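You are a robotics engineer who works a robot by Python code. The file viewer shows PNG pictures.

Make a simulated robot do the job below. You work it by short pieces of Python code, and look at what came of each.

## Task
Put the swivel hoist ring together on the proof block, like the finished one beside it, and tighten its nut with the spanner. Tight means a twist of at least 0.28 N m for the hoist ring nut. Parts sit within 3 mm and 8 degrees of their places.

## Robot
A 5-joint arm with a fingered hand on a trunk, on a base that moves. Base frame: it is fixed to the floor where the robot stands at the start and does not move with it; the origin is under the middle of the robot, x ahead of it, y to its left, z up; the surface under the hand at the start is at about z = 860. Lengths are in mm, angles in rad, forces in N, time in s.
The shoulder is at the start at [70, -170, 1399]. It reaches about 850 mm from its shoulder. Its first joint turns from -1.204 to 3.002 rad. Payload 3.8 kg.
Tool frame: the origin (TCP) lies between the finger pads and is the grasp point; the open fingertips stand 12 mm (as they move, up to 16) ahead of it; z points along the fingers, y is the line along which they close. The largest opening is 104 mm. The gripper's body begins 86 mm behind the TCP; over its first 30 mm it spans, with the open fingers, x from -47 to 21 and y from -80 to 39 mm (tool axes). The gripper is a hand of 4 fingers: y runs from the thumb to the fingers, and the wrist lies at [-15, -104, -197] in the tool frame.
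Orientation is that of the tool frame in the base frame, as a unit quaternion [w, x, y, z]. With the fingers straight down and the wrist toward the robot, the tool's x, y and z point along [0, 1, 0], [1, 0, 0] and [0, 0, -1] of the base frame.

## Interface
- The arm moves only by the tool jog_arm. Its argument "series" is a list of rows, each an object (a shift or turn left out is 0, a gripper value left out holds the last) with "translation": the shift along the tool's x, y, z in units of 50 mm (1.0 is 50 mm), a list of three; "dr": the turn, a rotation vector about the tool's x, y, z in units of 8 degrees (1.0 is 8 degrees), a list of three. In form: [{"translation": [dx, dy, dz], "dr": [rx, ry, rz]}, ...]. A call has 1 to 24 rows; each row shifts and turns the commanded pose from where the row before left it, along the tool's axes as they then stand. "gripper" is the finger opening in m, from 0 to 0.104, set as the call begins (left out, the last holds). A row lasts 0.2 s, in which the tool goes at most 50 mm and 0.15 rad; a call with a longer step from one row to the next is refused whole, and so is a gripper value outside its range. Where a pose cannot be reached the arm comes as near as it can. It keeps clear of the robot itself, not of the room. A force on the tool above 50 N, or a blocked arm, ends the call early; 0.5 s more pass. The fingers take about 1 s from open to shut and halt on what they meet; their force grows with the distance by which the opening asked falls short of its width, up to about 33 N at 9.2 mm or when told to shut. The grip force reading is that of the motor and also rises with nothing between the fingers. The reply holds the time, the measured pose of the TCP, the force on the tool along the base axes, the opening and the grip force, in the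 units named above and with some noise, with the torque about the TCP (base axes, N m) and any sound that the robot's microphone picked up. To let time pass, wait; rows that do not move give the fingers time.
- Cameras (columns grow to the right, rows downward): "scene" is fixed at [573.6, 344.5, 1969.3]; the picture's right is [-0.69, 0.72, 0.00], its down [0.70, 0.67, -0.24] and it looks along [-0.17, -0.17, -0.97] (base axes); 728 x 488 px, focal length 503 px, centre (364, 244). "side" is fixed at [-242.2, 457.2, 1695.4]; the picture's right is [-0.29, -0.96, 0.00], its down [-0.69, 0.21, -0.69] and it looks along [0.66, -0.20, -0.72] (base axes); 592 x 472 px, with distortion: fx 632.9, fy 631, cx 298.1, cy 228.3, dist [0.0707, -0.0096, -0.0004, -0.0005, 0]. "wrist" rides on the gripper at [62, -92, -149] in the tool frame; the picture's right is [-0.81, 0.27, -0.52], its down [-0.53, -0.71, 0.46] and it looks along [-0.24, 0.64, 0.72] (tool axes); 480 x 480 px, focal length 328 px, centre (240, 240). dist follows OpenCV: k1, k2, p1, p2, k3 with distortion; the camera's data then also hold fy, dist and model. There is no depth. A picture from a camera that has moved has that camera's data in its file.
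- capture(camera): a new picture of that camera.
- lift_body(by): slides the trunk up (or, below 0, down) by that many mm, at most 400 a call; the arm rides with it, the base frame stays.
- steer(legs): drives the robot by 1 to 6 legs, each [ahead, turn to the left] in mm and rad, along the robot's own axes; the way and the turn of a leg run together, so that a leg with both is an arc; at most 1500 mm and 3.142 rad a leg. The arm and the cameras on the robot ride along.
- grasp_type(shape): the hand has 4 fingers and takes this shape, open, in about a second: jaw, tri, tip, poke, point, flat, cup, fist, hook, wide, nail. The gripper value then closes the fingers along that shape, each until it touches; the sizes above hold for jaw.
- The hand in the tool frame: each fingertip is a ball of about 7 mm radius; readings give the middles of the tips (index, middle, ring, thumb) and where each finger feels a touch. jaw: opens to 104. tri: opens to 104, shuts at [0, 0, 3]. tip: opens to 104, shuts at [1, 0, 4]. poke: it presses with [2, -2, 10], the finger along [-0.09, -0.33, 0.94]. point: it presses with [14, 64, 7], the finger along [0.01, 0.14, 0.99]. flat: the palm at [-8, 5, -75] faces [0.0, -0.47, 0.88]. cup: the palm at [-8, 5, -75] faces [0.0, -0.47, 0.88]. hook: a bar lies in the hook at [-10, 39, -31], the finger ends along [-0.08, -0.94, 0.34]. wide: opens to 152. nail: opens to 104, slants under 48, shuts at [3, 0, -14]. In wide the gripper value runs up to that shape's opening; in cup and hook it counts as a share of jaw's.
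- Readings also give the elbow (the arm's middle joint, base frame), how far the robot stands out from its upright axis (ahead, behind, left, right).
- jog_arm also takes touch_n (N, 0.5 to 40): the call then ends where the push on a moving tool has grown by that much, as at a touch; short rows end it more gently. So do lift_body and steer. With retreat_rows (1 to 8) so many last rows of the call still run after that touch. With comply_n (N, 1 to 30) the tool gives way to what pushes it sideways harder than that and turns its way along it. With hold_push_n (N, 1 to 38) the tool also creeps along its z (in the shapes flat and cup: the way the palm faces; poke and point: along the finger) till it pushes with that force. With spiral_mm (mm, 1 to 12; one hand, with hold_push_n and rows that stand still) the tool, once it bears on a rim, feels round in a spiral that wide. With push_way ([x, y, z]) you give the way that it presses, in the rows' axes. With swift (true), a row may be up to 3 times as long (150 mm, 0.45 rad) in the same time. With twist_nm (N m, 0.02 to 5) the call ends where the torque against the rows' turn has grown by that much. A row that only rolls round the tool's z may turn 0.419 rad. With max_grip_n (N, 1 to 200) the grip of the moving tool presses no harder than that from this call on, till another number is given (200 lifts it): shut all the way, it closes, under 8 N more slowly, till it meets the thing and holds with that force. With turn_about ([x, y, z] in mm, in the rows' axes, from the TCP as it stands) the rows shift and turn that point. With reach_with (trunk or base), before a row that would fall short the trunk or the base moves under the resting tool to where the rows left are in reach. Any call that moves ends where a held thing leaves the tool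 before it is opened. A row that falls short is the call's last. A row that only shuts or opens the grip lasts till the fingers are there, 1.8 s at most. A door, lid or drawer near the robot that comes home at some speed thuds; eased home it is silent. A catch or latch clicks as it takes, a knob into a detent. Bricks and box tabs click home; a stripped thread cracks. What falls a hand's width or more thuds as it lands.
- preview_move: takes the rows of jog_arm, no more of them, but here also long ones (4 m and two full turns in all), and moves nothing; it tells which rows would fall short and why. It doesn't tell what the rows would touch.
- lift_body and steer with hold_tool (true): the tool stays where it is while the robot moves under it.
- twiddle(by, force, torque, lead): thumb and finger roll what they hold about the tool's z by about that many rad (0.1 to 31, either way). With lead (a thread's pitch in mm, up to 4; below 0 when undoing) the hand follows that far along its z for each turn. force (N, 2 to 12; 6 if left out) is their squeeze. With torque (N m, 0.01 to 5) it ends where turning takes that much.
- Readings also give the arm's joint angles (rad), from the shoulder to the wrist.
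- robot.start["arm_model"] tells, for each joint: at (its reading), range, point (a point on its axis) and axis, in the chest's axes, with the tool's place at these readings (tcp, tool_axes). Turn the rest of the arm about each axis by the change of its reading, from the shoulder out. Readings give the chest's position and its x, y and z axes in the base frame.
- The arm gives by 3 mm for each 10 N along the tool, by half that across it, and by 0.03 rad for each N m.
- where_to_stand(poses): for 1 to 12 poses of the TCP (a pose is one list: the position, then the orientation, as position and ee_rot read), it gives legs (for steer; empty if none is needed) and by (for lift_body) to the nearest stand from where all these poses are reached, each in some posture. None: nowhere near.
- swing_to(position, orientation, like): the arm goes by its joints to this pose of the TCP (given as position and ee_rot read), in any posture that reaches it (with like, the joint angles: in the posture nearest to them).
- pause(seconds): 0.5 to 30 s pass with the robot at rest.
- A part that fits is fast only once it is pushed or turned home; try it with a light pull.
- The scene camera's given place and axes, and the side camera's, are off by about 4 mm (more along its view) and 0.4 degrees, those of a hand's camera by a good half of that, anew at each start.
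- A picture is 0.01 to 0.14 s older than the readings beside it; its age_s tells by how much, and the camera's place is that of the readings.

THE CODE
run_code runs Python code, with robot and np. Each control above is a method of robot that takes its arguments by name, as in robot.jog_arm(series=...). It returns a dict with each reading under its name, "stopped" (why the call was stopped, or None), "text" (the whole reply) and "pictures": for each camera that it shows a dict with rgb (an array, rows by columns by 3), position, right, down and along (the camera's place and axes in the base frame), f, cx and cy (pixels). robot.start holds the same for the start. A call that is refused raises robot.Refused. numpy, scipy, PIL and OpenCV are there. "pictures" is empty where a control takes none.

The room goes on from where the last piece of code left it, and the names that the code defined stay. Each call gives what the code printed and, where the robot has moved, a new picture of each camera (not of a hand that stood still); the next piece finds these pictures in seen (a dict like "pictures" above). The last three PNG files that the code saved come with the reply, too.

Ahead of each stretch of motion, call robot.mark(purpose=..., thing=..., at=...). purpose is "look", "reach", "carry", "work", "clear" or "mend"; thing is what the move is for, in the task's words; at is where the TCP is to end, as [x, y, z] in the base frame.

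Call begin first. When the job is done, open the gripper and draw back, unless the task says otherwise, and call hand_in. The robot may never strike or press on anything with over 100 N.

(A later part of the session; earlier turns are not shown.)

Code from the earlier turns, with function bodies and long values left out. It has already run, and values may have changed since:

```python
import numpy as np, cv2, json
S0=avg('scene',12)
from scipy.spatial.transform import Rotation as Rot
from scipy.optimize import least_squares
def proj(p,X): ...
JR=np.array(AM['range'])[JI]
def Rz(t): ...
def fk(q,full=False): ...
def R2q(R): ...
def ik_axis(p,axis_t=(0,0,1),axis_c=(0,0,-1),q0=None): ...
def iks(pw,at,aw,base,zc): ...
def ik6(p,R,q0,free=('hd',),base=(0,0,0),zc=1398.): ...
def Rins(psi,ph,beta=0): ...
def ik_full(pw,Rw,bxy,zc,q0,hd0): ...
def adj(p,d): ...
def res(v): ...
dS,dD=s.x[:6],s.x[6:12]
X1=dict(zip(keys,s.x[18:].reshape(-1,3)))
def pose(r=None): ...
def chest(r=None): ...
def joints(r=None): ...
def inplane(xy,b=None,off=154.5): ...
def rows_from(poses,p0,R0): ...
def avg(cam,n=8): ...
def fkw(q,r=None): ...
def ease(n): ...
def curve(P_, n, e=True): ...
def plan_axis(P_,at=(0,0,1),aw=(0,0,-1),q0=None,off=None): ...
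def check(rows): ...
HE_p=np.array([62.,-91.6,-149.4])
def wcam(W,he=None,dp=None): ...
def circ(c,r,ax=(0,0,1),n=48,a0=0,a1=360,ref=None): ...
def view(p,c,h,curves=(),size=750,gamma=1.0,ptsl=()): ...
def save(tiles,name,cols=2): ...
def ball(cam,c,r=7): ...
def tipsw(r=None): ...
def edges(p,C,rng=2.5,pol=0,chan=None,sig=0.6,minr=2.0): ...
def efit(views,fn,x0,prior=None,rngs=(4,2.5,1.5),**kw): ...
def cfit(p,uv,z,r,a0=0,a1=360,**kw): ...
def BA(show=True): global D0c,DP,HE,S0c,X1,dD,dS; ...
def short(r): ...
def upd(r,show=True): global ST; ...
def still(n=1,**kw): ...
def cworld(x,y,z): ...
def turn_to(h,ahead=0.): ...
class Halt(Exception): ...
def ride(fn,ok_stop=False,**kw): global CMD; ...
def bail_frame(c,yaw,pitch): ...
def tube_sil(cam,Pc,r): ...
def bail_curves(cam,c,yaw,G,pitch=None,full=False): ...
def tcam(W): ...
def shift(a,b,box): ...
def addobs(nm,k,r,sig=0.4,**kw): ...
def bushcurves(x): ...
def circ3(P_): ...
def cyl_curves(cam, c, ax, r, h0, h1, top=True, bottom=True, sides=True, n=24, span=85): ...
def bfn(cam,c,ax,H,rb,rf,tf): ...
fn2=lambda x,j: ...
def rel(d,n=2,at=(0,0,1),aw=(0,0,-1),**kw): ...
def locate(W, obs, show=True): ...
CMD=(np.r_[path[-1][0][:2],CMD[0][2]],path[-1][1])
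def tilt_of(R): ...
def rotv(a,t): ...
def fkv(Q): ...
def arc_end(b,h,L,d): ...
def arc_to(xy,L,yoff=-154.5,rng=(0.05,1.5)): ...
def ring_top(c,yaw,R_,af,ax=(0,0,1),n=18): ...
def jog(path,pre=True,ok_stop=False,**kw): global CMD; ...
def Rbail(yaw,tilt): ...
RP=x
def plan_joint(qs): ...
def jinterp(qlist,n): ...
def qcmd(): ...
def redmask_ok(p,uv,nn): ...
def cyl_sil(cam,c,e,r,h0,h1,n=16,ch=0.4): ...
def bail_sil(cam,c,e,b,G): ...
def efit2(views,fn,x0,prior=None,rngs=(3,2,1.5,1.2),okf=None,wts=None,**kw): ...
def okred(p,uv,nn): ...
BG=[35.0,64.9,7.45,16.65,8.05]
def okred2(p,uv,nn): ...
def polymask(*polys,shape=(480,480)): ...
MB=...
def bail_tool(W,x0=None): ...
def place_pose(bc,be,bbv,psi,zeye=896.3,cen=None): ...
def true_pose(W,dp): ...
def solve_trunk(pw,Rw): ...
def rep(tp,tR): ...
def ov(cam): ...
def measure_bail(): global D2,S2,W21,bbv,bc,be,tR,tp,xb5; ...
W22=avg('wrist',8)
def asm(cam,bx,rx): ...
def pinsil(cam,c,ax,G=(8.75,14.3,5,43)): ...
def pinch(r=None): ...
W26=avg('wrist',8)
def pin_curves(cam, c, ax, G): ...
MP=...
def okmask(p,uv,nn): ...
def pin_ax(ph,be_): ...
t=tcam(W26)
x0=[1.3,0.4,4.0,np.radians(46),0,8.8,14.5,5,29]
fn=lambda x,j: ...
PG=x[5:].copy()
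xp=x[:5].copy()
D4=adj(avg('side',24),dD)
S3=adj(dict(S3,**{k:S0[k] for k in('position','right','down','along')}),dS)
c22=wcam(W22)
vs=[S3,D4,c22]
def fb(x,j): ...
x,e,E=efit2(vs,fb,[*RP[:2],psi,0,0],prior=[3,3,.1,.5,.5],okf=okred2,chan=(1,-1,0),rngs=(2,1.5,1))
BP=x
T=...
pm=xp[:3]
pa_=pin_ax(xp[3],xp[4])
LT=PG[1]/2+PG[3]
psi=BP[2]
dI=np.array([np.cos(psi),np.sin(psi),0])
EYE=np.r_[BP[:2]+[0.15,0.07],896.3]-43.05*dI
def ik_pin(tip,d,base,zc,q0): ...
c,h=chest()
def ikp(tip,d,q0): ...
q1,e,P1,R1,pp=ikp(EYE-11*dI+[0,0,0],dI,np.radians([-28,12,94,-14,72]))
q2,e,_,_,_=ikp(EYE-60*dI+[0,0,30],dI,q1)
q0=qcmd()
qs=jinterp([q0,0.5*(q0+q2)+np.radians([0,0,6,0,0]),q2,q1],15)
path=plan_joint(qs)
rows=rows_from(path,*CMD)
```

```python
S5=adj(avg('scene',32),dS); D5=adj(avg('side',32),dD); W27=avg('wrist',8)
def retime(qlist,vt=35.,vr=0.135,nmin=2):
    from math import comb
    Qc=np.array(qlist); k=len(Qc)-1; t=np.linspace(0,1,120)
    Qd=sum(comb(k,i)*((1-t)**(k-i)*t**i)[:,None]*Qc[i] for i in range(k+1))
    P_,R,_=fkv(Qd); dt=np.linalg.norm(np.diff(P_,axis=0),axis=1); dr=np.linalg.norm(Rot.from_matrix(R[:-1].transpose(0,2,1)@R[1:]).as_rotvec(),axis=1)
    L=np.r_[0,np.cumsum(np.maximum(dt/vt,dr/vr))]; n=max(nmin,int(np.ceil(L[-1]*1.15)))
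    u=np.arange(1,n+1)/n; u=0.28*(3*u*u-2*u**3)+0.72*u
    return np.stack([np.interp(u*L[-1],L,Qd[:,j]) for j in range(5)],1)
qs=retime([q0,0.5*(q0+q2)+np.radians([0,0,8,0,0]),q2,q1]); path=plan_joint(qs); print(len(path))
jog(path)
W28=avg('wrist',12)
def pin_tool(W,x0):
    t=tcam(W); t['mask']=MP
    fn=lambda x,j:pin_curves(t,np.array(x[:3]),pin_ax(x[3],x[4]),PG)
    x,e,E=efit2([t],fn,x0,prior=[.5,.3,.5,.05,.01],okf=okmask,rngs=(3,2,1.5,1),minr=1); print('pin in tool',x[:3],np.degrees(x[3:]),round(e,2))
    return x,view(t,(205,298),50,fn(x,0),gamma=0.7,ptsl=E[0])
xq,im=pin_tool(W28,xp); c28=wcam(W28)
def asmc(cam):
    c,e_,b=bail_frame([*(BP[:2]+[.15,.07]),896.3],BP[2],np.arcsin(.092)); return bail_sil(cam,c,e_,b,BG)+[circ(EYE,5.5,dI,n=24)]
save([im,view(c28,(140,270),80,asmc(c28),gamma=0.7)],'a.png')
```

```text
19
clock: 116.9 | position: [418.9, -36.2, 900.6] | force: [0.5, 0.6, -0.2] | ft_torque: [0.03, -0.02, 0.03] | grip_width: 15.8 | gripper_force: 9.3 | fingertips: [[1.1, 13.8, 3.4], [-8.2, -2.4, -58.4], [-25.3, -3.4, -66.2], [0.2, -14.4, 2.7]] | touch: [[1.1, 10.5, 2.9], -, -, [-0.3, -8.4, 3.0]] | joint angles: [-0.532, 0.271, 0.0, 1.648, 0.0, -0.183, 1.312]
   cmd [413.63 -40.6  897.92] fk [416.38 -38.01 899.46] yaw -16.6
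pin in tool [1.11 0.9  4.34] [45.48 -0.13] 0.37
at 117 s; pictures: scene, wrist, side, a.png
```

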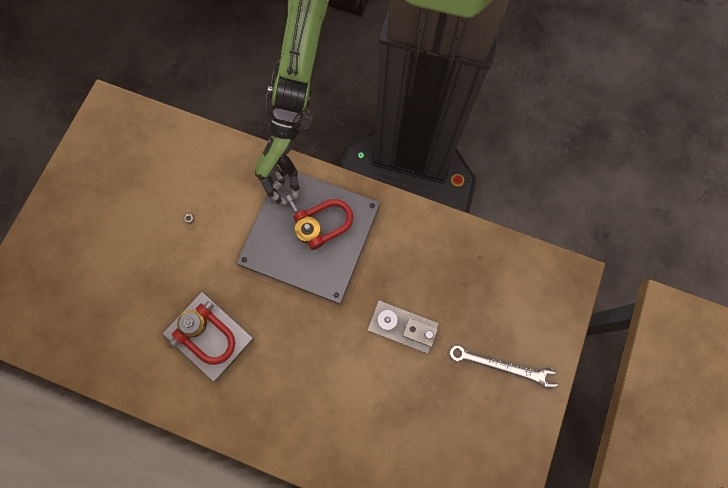

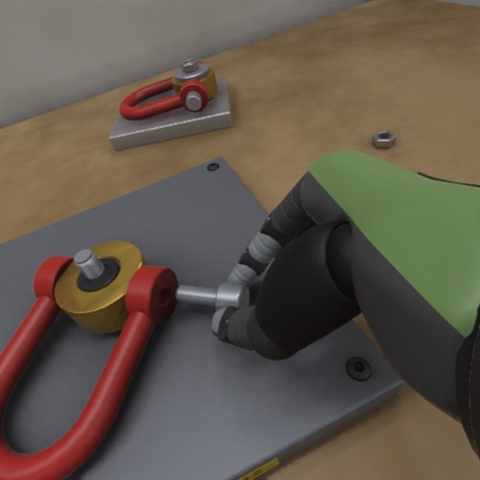

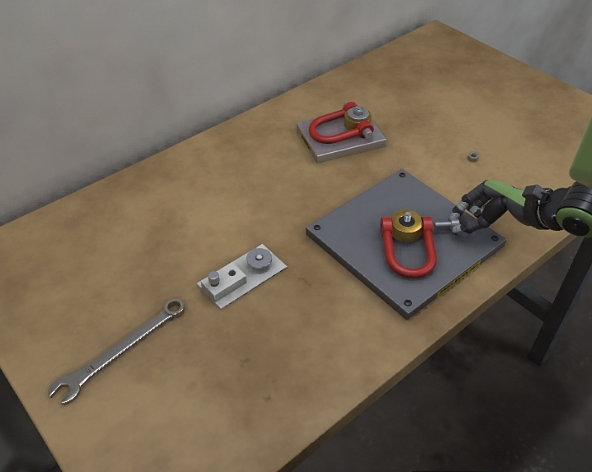

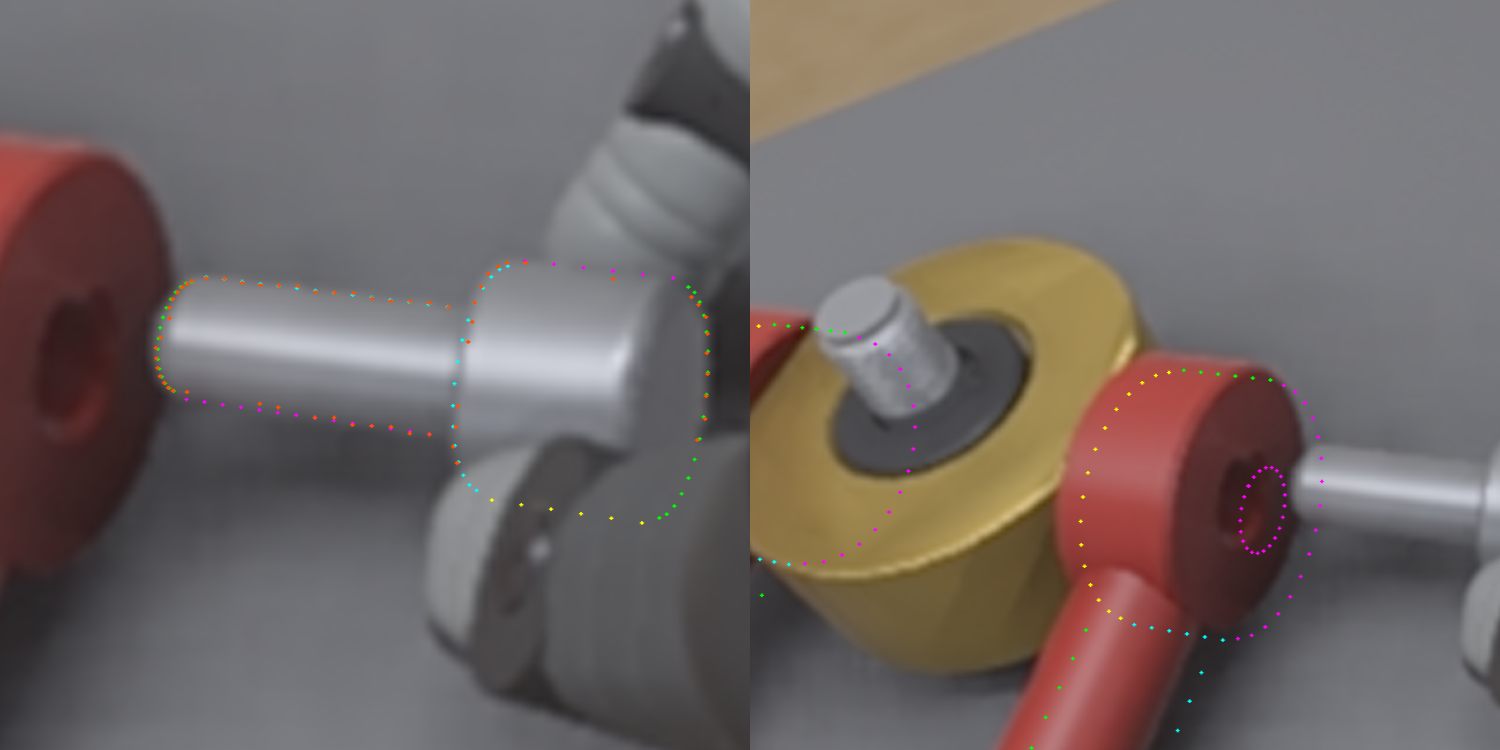

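```python
MH=polymask([(480,120),(310,150),(228,272),(227,283),(214,283),(174,281),(172,308),(210,312),(208,345),(300,380),(365,322),(480,480)])
def edge_fit_multi(items,x0,prior,rngs=(4,3,2,1.5,1.2)):
    # items(x)-> list of (cam, curves, kw, okf, weight)
    x=np.array(x0,float)
    for rg in rngs:
        E=[]
        for cam,cs,kw,okf,w in items(x):
            Ej=[]
            for C in cs:
                e,nn,ok=edges(cam,C,rg if cam['f']<400 else min(rg,1.5),**kw); H,Wd=cam['rgb'].shape[:2]
                ok&=(e[:,0]>3)&(e[:,0]<Wd-3)&(e[:,1]>3)&(e[:,1]<H-3)
                if okf is not None: ok&=okf(cam,e,nn)
                Ej.append((e,nn,ok))
            E.append(Ej)
        def f(y):
            r=[]
            for (cam,cs,kw,okf,w),Ej in zip(items(y),E):
                if not cs: continue
                uv=proj(cam,np.vstack(cs)); e=np.vstack([a[0] for a in Ej]); nn=np.vstack([a[1] for a in Ej]); ok=np.concatenate([a[2] for a in Ej])
                r.append((((uv-e)*nn).sum(1))[ok]*w)
            r.append(prior(y)*0.3); return np.concatenate(r)
        s=least_squares(f,x,loss='soft_l1',f_scale=0.3,x_scale='jac',max_nfev=12); x=s.x
    return x,float(np.sqrt(np.mean(s.fun**2))),[np.vstack([e[ok] for e,nn,ok in Ej]) for Ej in E]
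RED=dict(chan=(1,-1,0)); 
def inview(cam,C):
    uv=proj(cam,C).mean(0); return 8<uv[0]<472 and 8<uv[1]<472 and (cam.get('mask') is None or cam['mask'][int(uv[1]),int(uv[0])]==0)
def scene_fit(W,S,D,bx,rx,dp0,show=True):
    W=dict(W,mask=MH)
    c0_=wcam(W,dp=dp0); marks=[k for k in('b1','b2','b3','b4') if inview(c0_,circ(X1[k],6.3))]
    def items(x):
        cw=wcam(W,dp=x[:6]); c,e_,b=bail_frame([x[6],x[7],x[9]],x[8],np.arcsin((x[9]-879.6-7.45)/100)); rc=np.array([x[10],x[11],x[13]])
        it=[(cw,bail_sil(cw,c,e_,b,BG),RED,okred2,1.0),(cw,[circ(X1[k],6.3,n=20) for k in marks]+[circ(X1['studtop'],4.9,n=20)],{},None,1.0)]
        it.append((cw,ring_top(rc,x[12],27.85,25.5),dict(chan=(0.5,0.5,-1)),okmask,0.7))
        for cam in(S,D):
            if cam is not None:
                it.append((cam,bail_sil(cam,c,e_,b,BG),RED,okred2,0.8)); it.append((cam,ring_top(rc,x[12],27.85,25.5),dict(chan=(0,1,-1)),None,0.6))
        return it
    x0=np.r_[dp0,bx,rx]; sg=np.r_[2,2,2,.005,.005,.005,2,2,.05,.3,1,1,.05,.5]; m0=np.r_[np.zeros(6),bx,rx]
    x,e,E=edge_fit_multi(items,x0,lambda y:(y-m0)/sg)
    if show: print('dp',x[:3],x[3:6]*1000,'bail',x[6:8],np.degrees(x[8]).round(2),x[9].round(1),'ring',x[10:12],np.degrees(x[12]).round(2),x[13].round(1),'rms %.2f'%e,marks)
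    return x,items(x),E
dp0=np.r_[fkw(joints())[0]-pose()[0],0,0,0]
xs,it,E=scene_fit(W28,S5,D5,[*BP[:3],896.3],[*RP[:3],909.3],dp0)
cw=it[0][0]; S6=adj(avg('scene',24),dS); D6=adj(avg('side',24),dD)
tp,tR=true_pose(W28,xs[:6]); pw=tp+tR@xq[:3]; aw=tR@pin_ax(*xq[3:])
def pinrep(pw,aw,bx):
    e_=np.array([np.cos(bx[2]),np.sin(bx[2]),0]); b_=np.array([-e_[1],e_[0],0]); eye=np.array([bx[0],bx[1],bx[3]])-43.05*e_; d=pw+LT*aw-eye
    print('tip vs eye: along %.2f, toward bow %.2f, up %.2f; pin yaw %.2f pitch %.2f'%(d@e_,d@b_,d[2],np.degrees(np.arcsin(aw@b_)),np.degrees(np.arcsin(aw[2])))); return d
pinrep(pw,aw,xs[6:10])
e_=np.array([np.cos(xs[8]),np.sin(xs[8]),0]); eye=np.r_[xs[6:8],xs[9]]-43.05*e_
save([view(cw,(130,285),70,it[0][1]+it[1][1]+it[2][1]+[circ(eye,5.5,e_,n=24)],gamma=0.7),view(S6,(296,210),22,pin_curves(S6,pw,aw,PG)+it[3][1]),view(D6,(440,226),22,pin_curves(D6,pw,aw,PG)+it[5][1]),view(S5,(309,229),22,it[3][1]+it[4][1])],'a.png')
```

```text
dp [-1.39 -1.7  -1.97] [-1.9   1.78  0.96] bail [439.42  48.44] 74.09 896.8 ring [440.87  47.9 ] 73.52 908.7 rms 0.29 ['b1', 'b4']
tip vs eye: along -7.36, toward bow -3.77, up -1.32; pin yaw -0.48 pitch -1.19
at 117 s; pictures: a.png
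```

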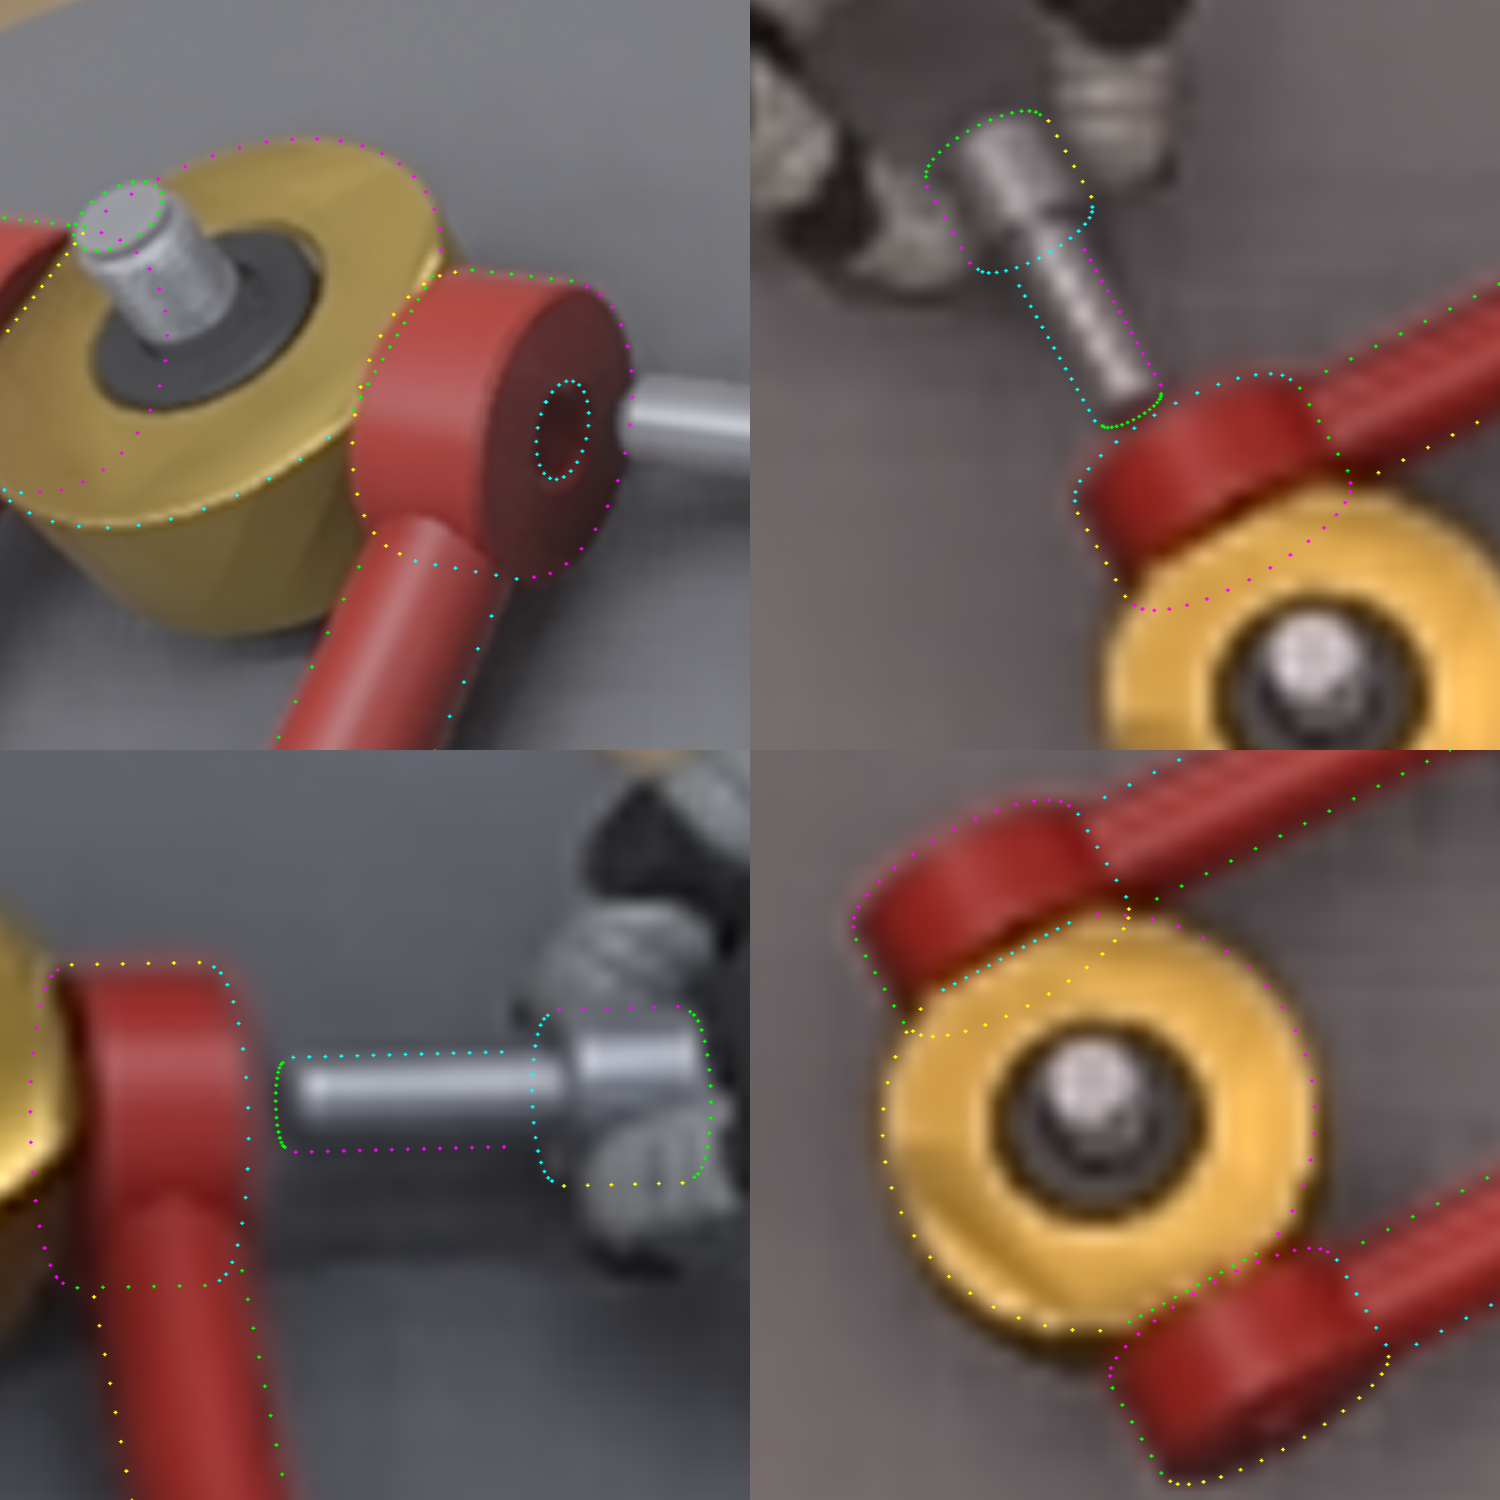

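```python
def pin_path(dtips,dax=np.zeros(3)):
    tip0=CMD[0]+CMD[1]@(pm+LT*pa_); ax0=CMD[1]@pa_; q=qcmd(); path=[]
    for i,d in enumerate(dtips):
        a=ax0+dax*(i+1)/len(dtips); a/=np.linalg.norm(a)
        q,e,P_,R,pp=ikp(tip0+d,a,q)
        if e>0.3: raise Halt('ik')
        path.append((P_,R))
    return path
def pin_measure(S=None,D=None,refit=True,show=True):
    global xs,xq,WL,pw,aw,e_,b_,eye,tp,tR
    WL=avg('wrist',12)
    im=None
    if refit: xq,im=pin_tool(WL,xq)
    dp0=np.r_[0.6*(fkw(joints())[0]-pose()[0]),0,0,0]
    xs,it,E=scene_fit(WL,S,D,xs[6:10],xs[10:14],dp0)
    tp,tR=true_pose(WL,xs[:6]); pw=tp+tR@xq[:3]; aw=tR@pin_ax(*xq[3:]); d=pinrep(pw,aw,xs[6:10]); cw=it[0][0]
    e_=np.array([np.cos(xs[8]),np.sin(xs[8]),0]); b_=np.array([-e_[1],e_[0],0]); eye=np.r_[xs[6:8],xs[9]]-43.05*e_
    if show:
        S6=adj(avg('scene',16),dS); D6=adj(avg('side',16),dD); cS=proj(S6,eye-8*e_)[0]; cD=proj(D6,eye-8*e_)[0]
        save([view(cw,proj(cw,eye-8*e_)[0],55,it[0][1]+[circ(eye,5.5,e_,n=24)]+pin_curves(cw,pw,aw,PG),gamma=0.7,size=600),view(S6,cS,20,pin_curves(S6,pw,aw,PG),size=600),view(D6,cD,20,pin_curves(D6,pw,aw,PG),size=600)],'a.png',cols=3)
    return d
pm=xq[:3].copy(); pa_=pin_ax(*xq[3:])
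e_=np.array([np.cos(xs[8]),np.sin(xs[8]),0]); b_=np.array([-e_[1],e_[0],0])
robot.mark(purpose='work',thing='first pin of the hoist ring',at=[float(a) for a in eye-10*e_])
d=4.0*e_+3.5*b_+[0,0,1.3]
jog(pin_path([0.6*d-0.8*e_,d],e_-aw))
d=pin_measure(S5,D5)
```

```text
clock: 117.7 | position: [412.8, -33.3, 900.7] | force: [-0.3, 0.9, -0.5] | ft_torque: [0.01, -0.01, -0.01] | grip_width: 15.8 | gripper_force: 8.9 | fingertips: [[1.1, 13.8, 3.4], [-8.2, -2.4, -58.4], [-25.3, -3.4, -66.2], [0.2, -14.4, 2.7]] | touch: [[0.6, 10.2, 2.9], -, -, [-0.3, -8.6, 3.0]] | joint angles: [-0.539, 0.262, 0.0, 1.635, 0.0, -0.136, 1.306]
   cmd [411.62 -35.93 898.41] fk [412.35 -35.21 899.74] yaw -16.0
pin in tool [1.01 1.11 4.52] [46.05 -0.52] 0.36
dp [ 1.14 -1.47 -0.46] [-4.77  1.17 -0.99] bail [439.39  48.4 ] 74.02 896.9 ring [440.89  47.93] 73.35 908.6 rms 0.28 ['b1', 'b4']
tip vs eye: along -5.17, toward bow 0.71, up 1.26; pin yaw 0.41 pitch 0.65
at 118 s; pictures: scene, wrist, side, a.png
```

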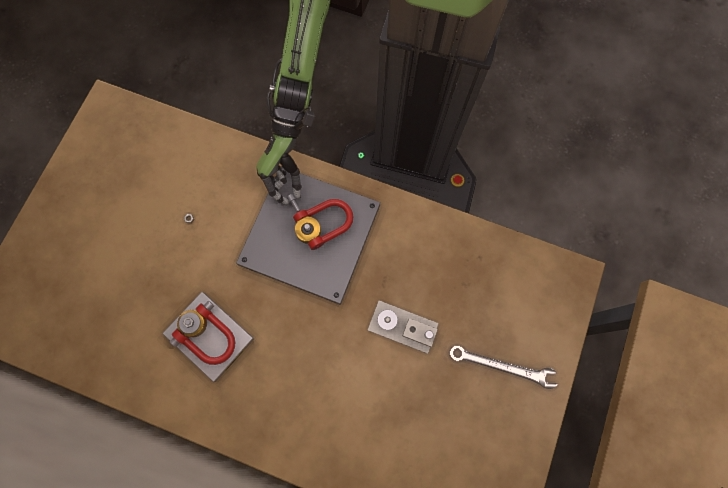

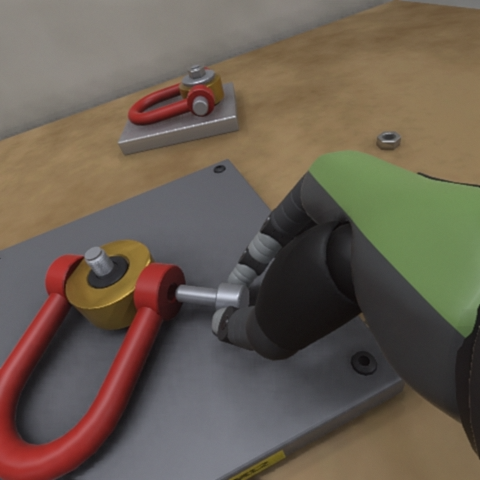

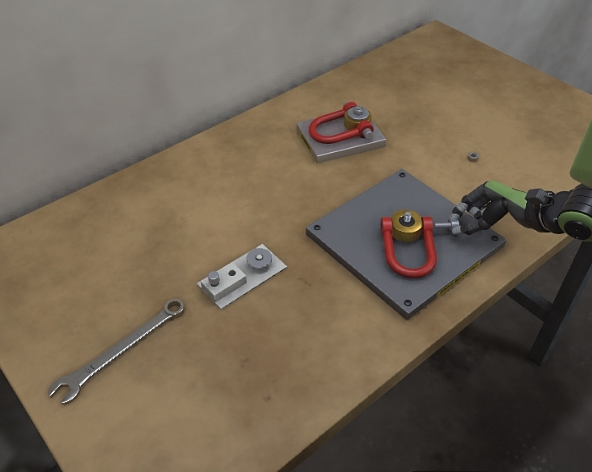

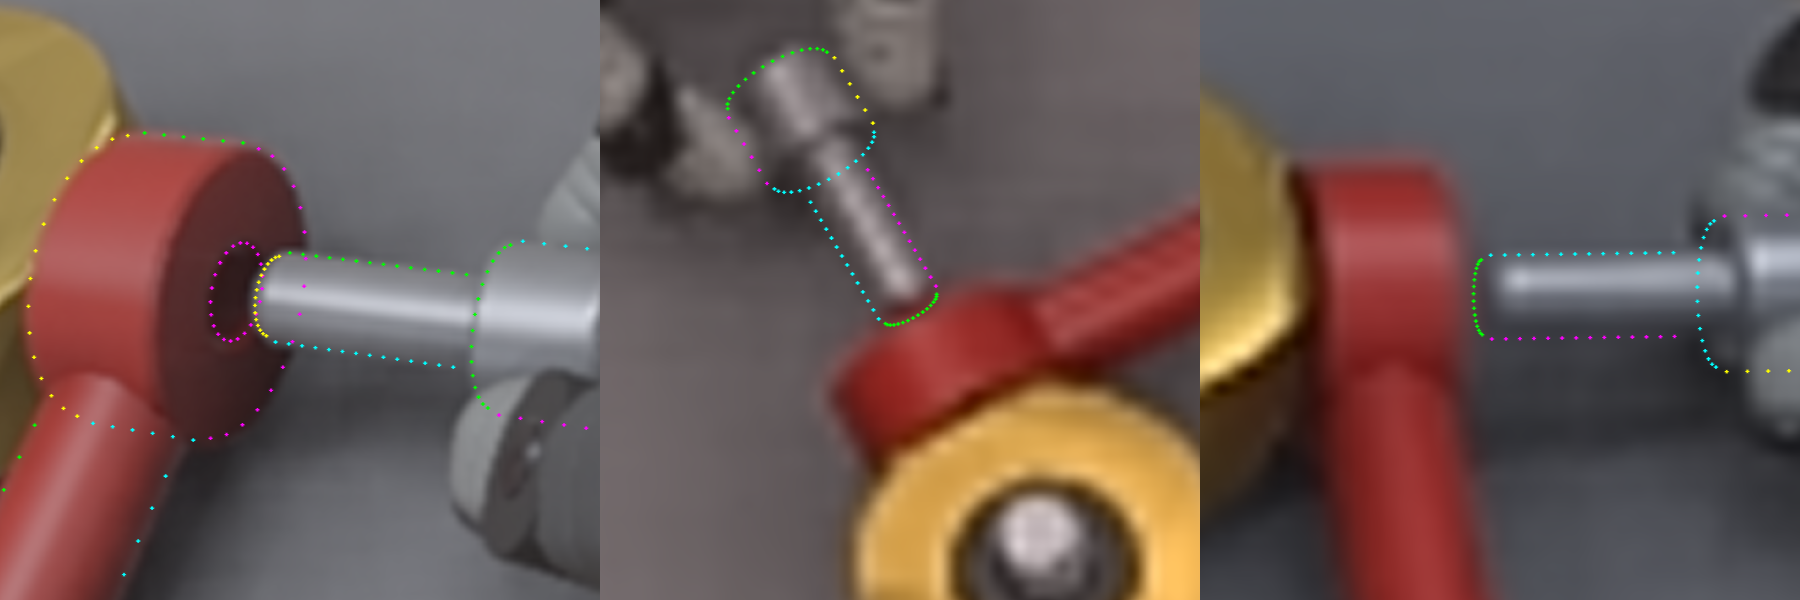

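```python
d=3.6*e_-0.9*b_+[0,0,-1.1]
jog(pin_path([0.6*d,d],0.5*(e_-aw)))
d=pin_measure(S5,D5)
```

```text
clock: 118.3 | position: [416.8, -31.0, 900.5] | force: [0.5, 0.8, -0.1] | ft_torque: [0.01, 0.02, -0.04] | grip_width: 15.8 | gripper_force: 9.2 | fingertips: [[1.1, 13.8, 3.4], [-8.2, -2.4, -58.4], [-25.3, -3.4, -66.2], [0.2, -14.4, 2.7]] | touch: [[0.9, 10.6, 2.9], -, -, [-0.4, -7.6, 3.5]] | joint angles: [-0.529, 0.255, 0.0, 1.637, 0.0, -0.154, 1.297]
   cmd [413.36 -32.66 897.53] fk [414.89 -31.77 899.52] yaw -16.2
pin in tool [1.   1.23 4.62] [45.7 -0.6] 0.33
dp [-0.2  -0.35 -0.81] [-1.66 -0.36  0.47] bail [439.42  48.4 ] 74.03 896.8 ring [440.91  47.91] 73.04 908.6 rms 0.28 ['b1', 'b4']
tip vs eye: along -1.10, toward bow -1.01, up 0.31; pin yaw 0.36 pitch 0.07
at 118 s; pictures: scene, wrist, side, a.png
```

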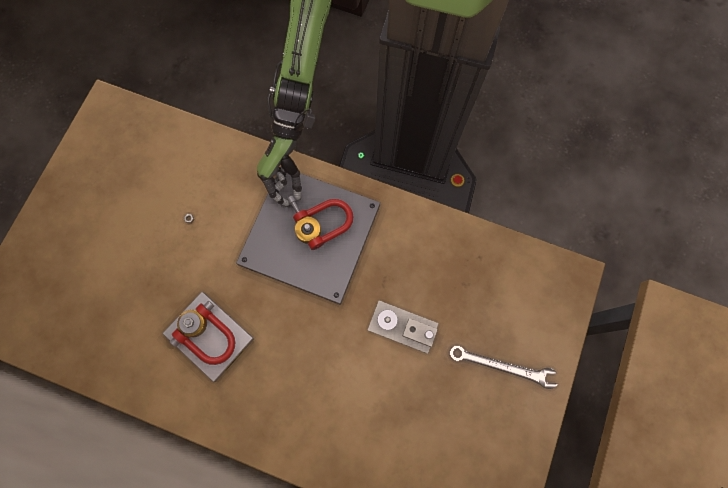

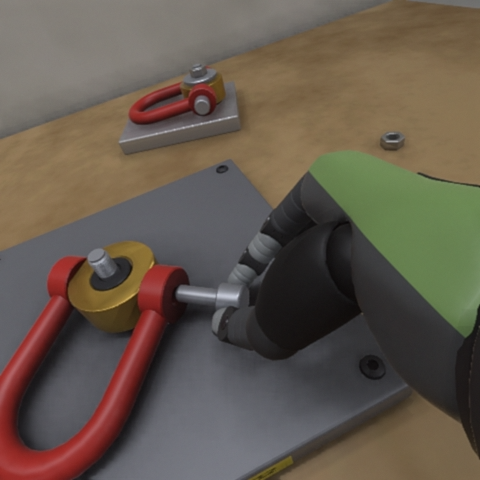

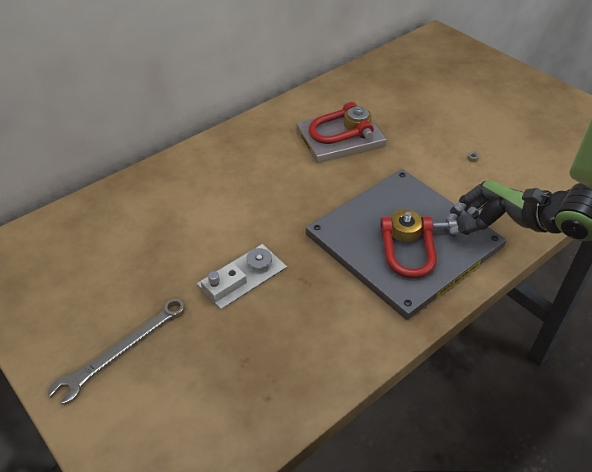

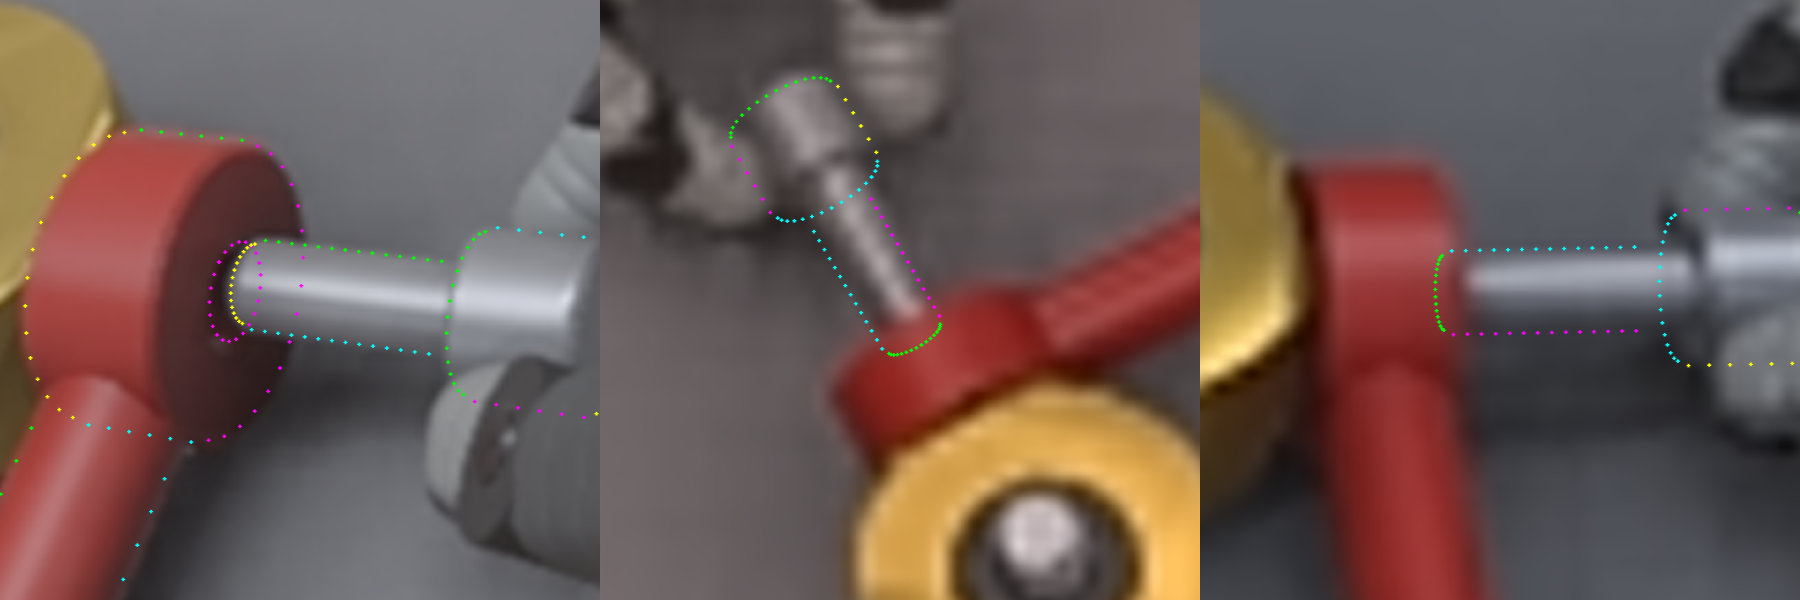

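```python
lat=0.65*b_+[0,0,-0.25]
r=jog(pin_path([lat+s*e_ for s in (0.6,2.5,5,8,11,14)]),touch_n=3.5,ok_stop=True)
d=pin_measure(None,None,refit=False)
```

```text
clock: 120.0 | position: [418.6, -18.0, 900.6] | force: [-0.3, -0.2, -1.0] | ft_torque: [-0.03, 0.02, 0.01] | grip_width: 15.8 | gripper_force: 8.9 | fingertips: [[1.1, 13.8, 3.4], [-8.2, -2.4, -58.4], [-25.3, -3.4, -66.2], [0.2, -14.4, 2.7]] | touch: [[0.7, 9.5, 3.7], -, -, [-0.2, -7.8, 3.3]] | joint angles: [-0.506, 0.222, 0.0, 1.635, 0.0, -0.175, 1.264]
   cmd [416.58 -19.02 897.27] fk [417.67 -18.35 899.03] yaw -16.4
dp [ 0.85  0.53 -1.67] [-3.64  1.72 -0.19] bail [440.14  49.05] 73.94 896.2 ring [441.11  48.15] 73.66 908.7 rms 0.35 ['b4']
tip vs eye: along 12.19, toward bow 0.37, up 0.06; pin yaw 0.20 pitch -0.06
at 120 s; pictures: scene, wrist, side, a.png
```

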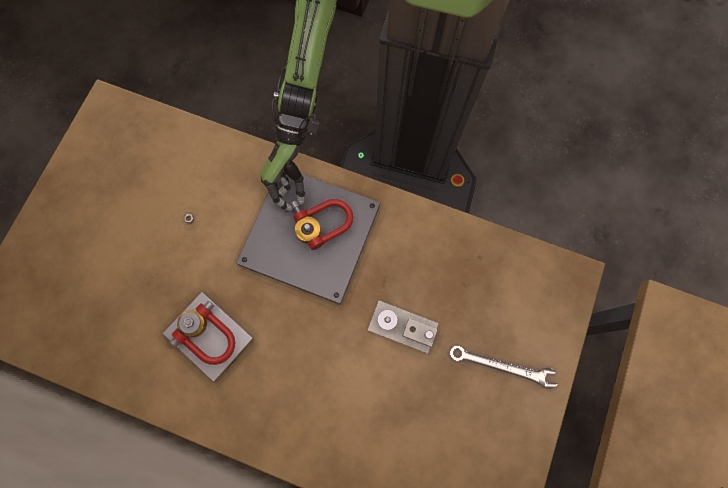

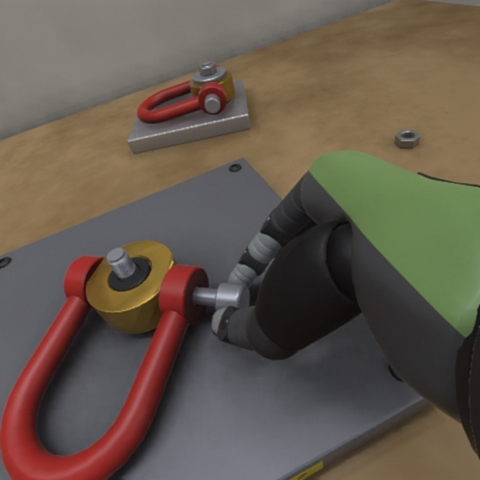

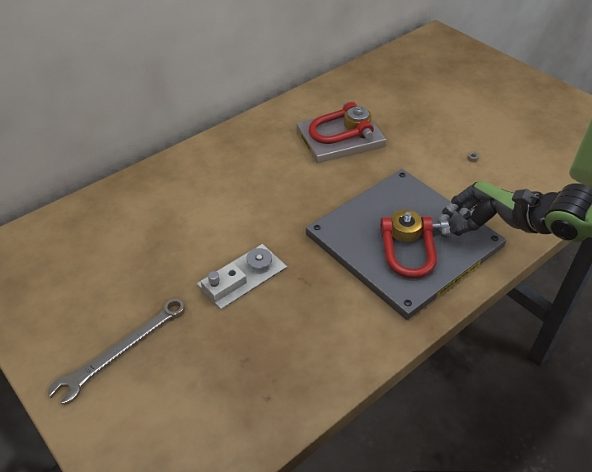

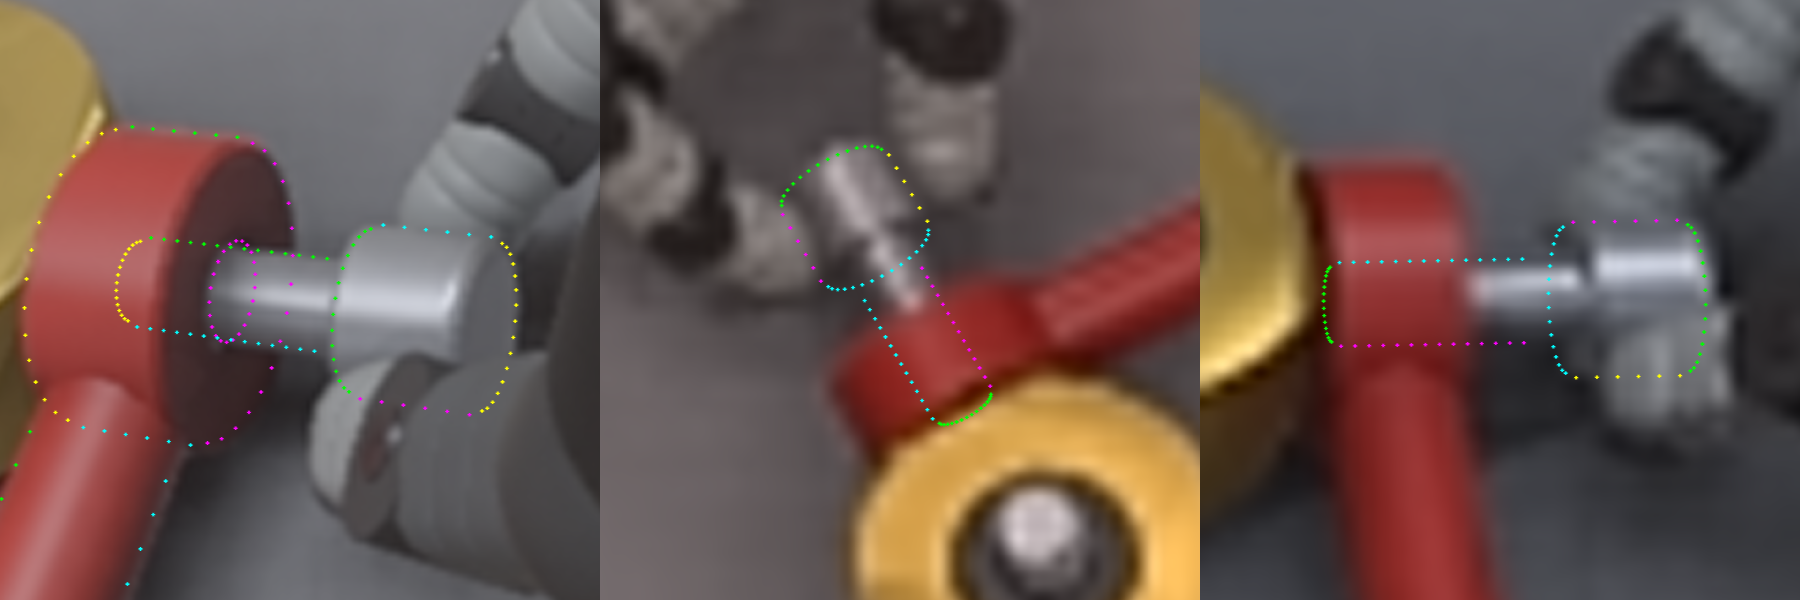

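```python
r=jog(pin_path([-1.0*b_+2*e_,-1.5*b_+4*e_]+[-1.5*b_+s*e_ for s in (6.5,9,12,15,17)]),touch_n=6,ok_stop=True)
d=pin_measure(None,None,refit=False)
```

```text
clock: 121.7 | position: [425.0, -1.6, 900.4] | force: [-1.0, -2.1, -2.4] | ft_torque: [-0.03, -0.01, 0.0] | grip_width: 15.7 | gripper_force: 9.4 | fingertips: [[1.1, 13.8, 3.4], [-8.2, -2.4, -58.4], [-25.3, -3.4, -66.2], [0.2, -14.4, 2.7]] | touch: [[1.2, 10.8, 4.0], -, -, [0.5, -9.1, 3.4]] | joint angles: [-0.471, 0.187, 0.0, 1.628, 0.0, -0.202, 1.229]
   cmd [422.71  -3.1  897.27] fk [425.34  -2.62 901.  ] yaw -16.5
dp [ 0.9  -0.39 -1.21] [-3.29  0.61  0.25] bail [440.87  50.64] 75.07 896.4 ring [440.71  49.29] 73.59 908.8 rms 0.32 ['b3', 'b4']
tip vs eye: along 27.09, toward bow -1.00, up 0.17; pin yaw -0.96 pitch -0.06
at 122 s; pictures: scene, wrist, side, a.png
```

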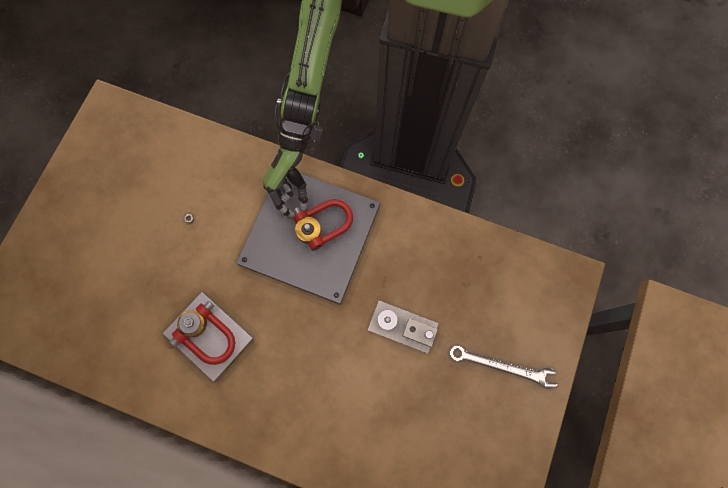

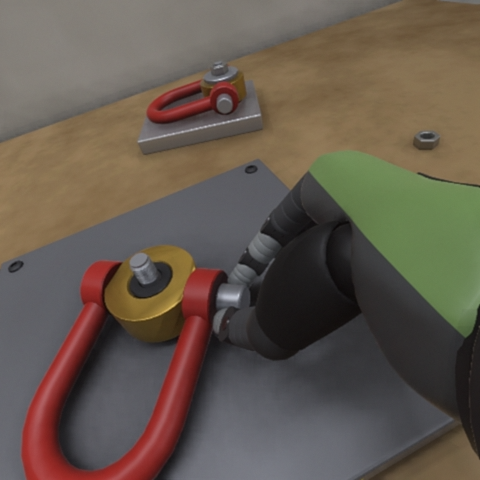

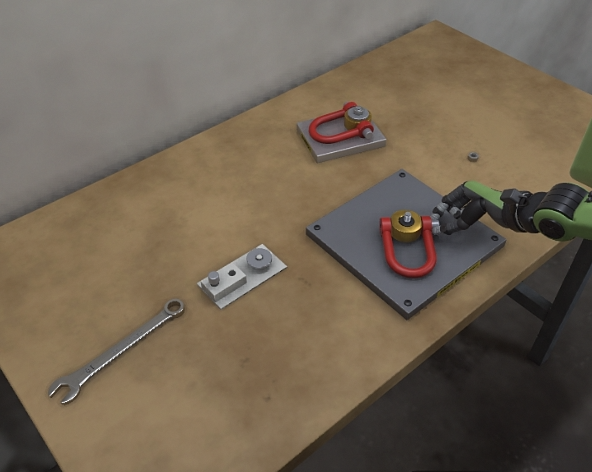

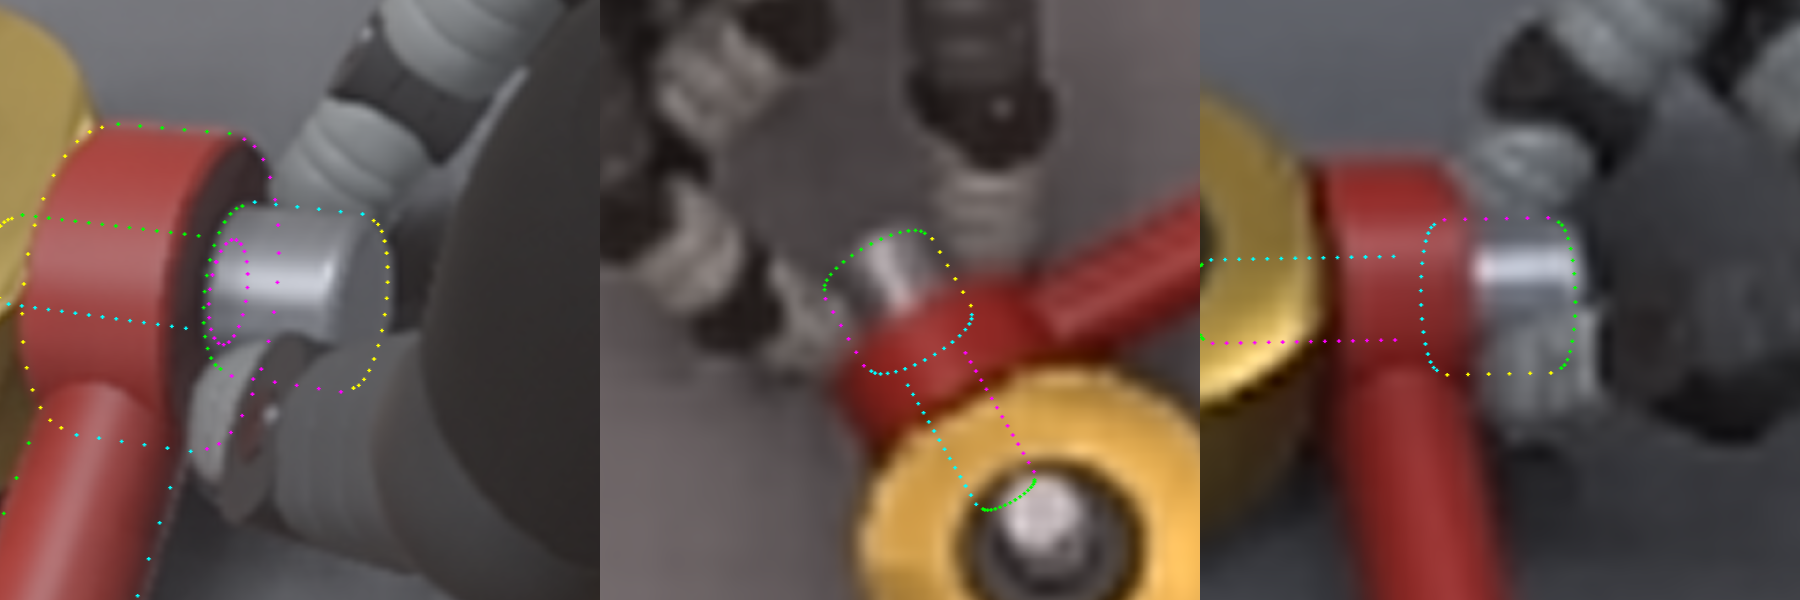

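```python
c,h=chest()
for ps in (75,95,115,135,150,165,180):
    d_=np.array([np.cos(np.radians(ps)),np.sin(np.radians(ps)),0]); E_=np.r_[440.5,48.3,896.5]-43*d_; best=None
    for hd in range(20,131,3):
        q,e,P_,R,pp=ik_pin(E_+10*d_,d_,(*c[:2],np.radians(hd)),c[2],np.radians([-40,35,85,5,85]))
        if e<0.3 and (best is None or abs(R[2,1])<best[0]): best=(abs(R[2,1]),hd,q,pp,P_,R)
    if best is None: print(ps,'none'); continue
    _,hd,q,pp,P_,R=best; out=[]
    for s_ in(-10,27):
        q2,e,_,R2,_=ik_pin(E_+s_*d_,d_,(*c[:2],np.radians(hd)),c[2],q); out.append(('%.0f'%np.degrees(np.arcsin(R2[2,1])),round(e,1)))
    print(ps,hd,np.degrees(q).round(),out,'elbow',pp[2].round(),'wrist',pp[3].round(),'cam',(P_+R@HE_p).round())
```

```text
75 29 [-29.  14.  92.  -8.  72.] [('0', np.float64(0.0)), ('1', np.float64(0.0))] elbow [  67. -250. 1181.] wrist [ 280. -137. 1028.] cam [ 315.  -55. 1048.]
95 47 [-38.  33.  85.   8.  91.] [('-3', np.float64(0.0)), ('-0', np.float64(0.0))] elbow [ 205. -301. 1240.] wrist [ 358. -180. 1032.] cam [ 364.  -91. 1051.]
115 62 [-43.  41.  69.  30.  98.] [('-3', np.float64(0.0)), ('-2', np.float64(0.0))] elbow [ 312. -258. 1278.] wrist [ 443. -194. 1033.] cam [ 418. -108. 1053.]
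135 83 [-42.  39.  35.  62.  96.] [('2', np.float64(5.8)), ('-6', np.float64(0.0))] elbow [ 373. -132. 1269.] wrist [ 525. -179. 1033.] cam [ 473. -106. 1052.]
150 none
165 none
180 none
at 122 s; pictures: none, as the robot has not moved
```

```python
CEN=np.array([440.5,48.5,0.])
robot.mark(purpose='clear',thing='first pin of the hoist ring',at=[float(a) for a in CMD[0]-20*e_])
still(1,gripper=0.027)
WL=avg('wrist',8)
a0=np.arctan2(b_[1],b_[0])+np.arctan2(60,52); RS=np.hypot(52,56)
def onarc(a,z,r=RS): return CEN+[r*np.cos(a),r*np.sin(a),z]
off=np.array([1.5,0.5,2.0])
Ps=onarc(a0+0.12,894.5)-off
c,h=chest(); q0=qcmd()
qa,e,_,_,_=ikp(CMD[0]+CMD[1]@(pm+LT*pa_)-34*e_+[0,0,6],CMD[1]@pa_,q0)
qe,e=ik_axis(Rz(h).T@(Ps-c),q0=np.radians([-25,0,100,-45,0])); qb,e=ik_axis(Rz(h).T@(Ps-15*e_+[0,0,22]-c),q0=qe)
qs=retime([q0,qa,qb,qe]); path=plan_joint(qs)
for p,R in path:
    f=lambda t:np.r_[((p+off+R@np.array(t))-CEN)@np.array([b_,e_]).T,(p+off+R@np.array(t))[2]].round()
    print(f([0.5,20,3.5]),f([0,-20,3]),f([-9,-3,-50]))
```

```text
clock: 122.9 | position: [424.7, -1.2, 900.9] | force: [-0.4, -1.0, 0.0] | mean force: [0.01, -1.52, -0.39] | ft_torque: [0.04, 0.0, 0.03] | grip_width: 26.8 | gripper_force: 0.1 | fingertips: [[0.4, 19.4, 4.3], [-8.2, -2.4, -58.4], [-25.3, -3.4, -66.2], [-1.1, -19.5, 1.9]] | touch: [-, -, -, [1.5, -22.4, 12.0]] | joint angles: [-0.473, 0.187, 0.0, 1.63, 0.0, -0.202, 1.229]
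[-15. -62. 898.] [ 25. -64. 897.] [   8. -105.  932.]
[-12. -65. 898.] [ 28. -68. 896.] [  10. -106.  934.]
[ -7. -65. 898.] [ 32. -71. 895.] [  13. -104.  937.]
[ -3. -64. 897.] [ 36. -73. 894.] [  16. -101.  939.]
[  2. -63. 897.] [ 40. -76. 894.] [ 20. -97. 942.]
[  8. -62. 898.] [ 45. -78. 895.] [ 24. -94. 945.]
[ 13. -61. 898.] [ 49. -80. 896.] [ 28. -90. 947.]
[ 19. -59. 898.] [ 52. -81. 897.] [ 32. -85. 949.]
[ 24. -57. 897.] [ 56. -81. 897.] [ 36. -80. 950.]
[ 28. -50. 891.] [ 58. -76. 892.] [ 39. -72. 944.]
at 123 s; pictures: scene, wrist, side
```

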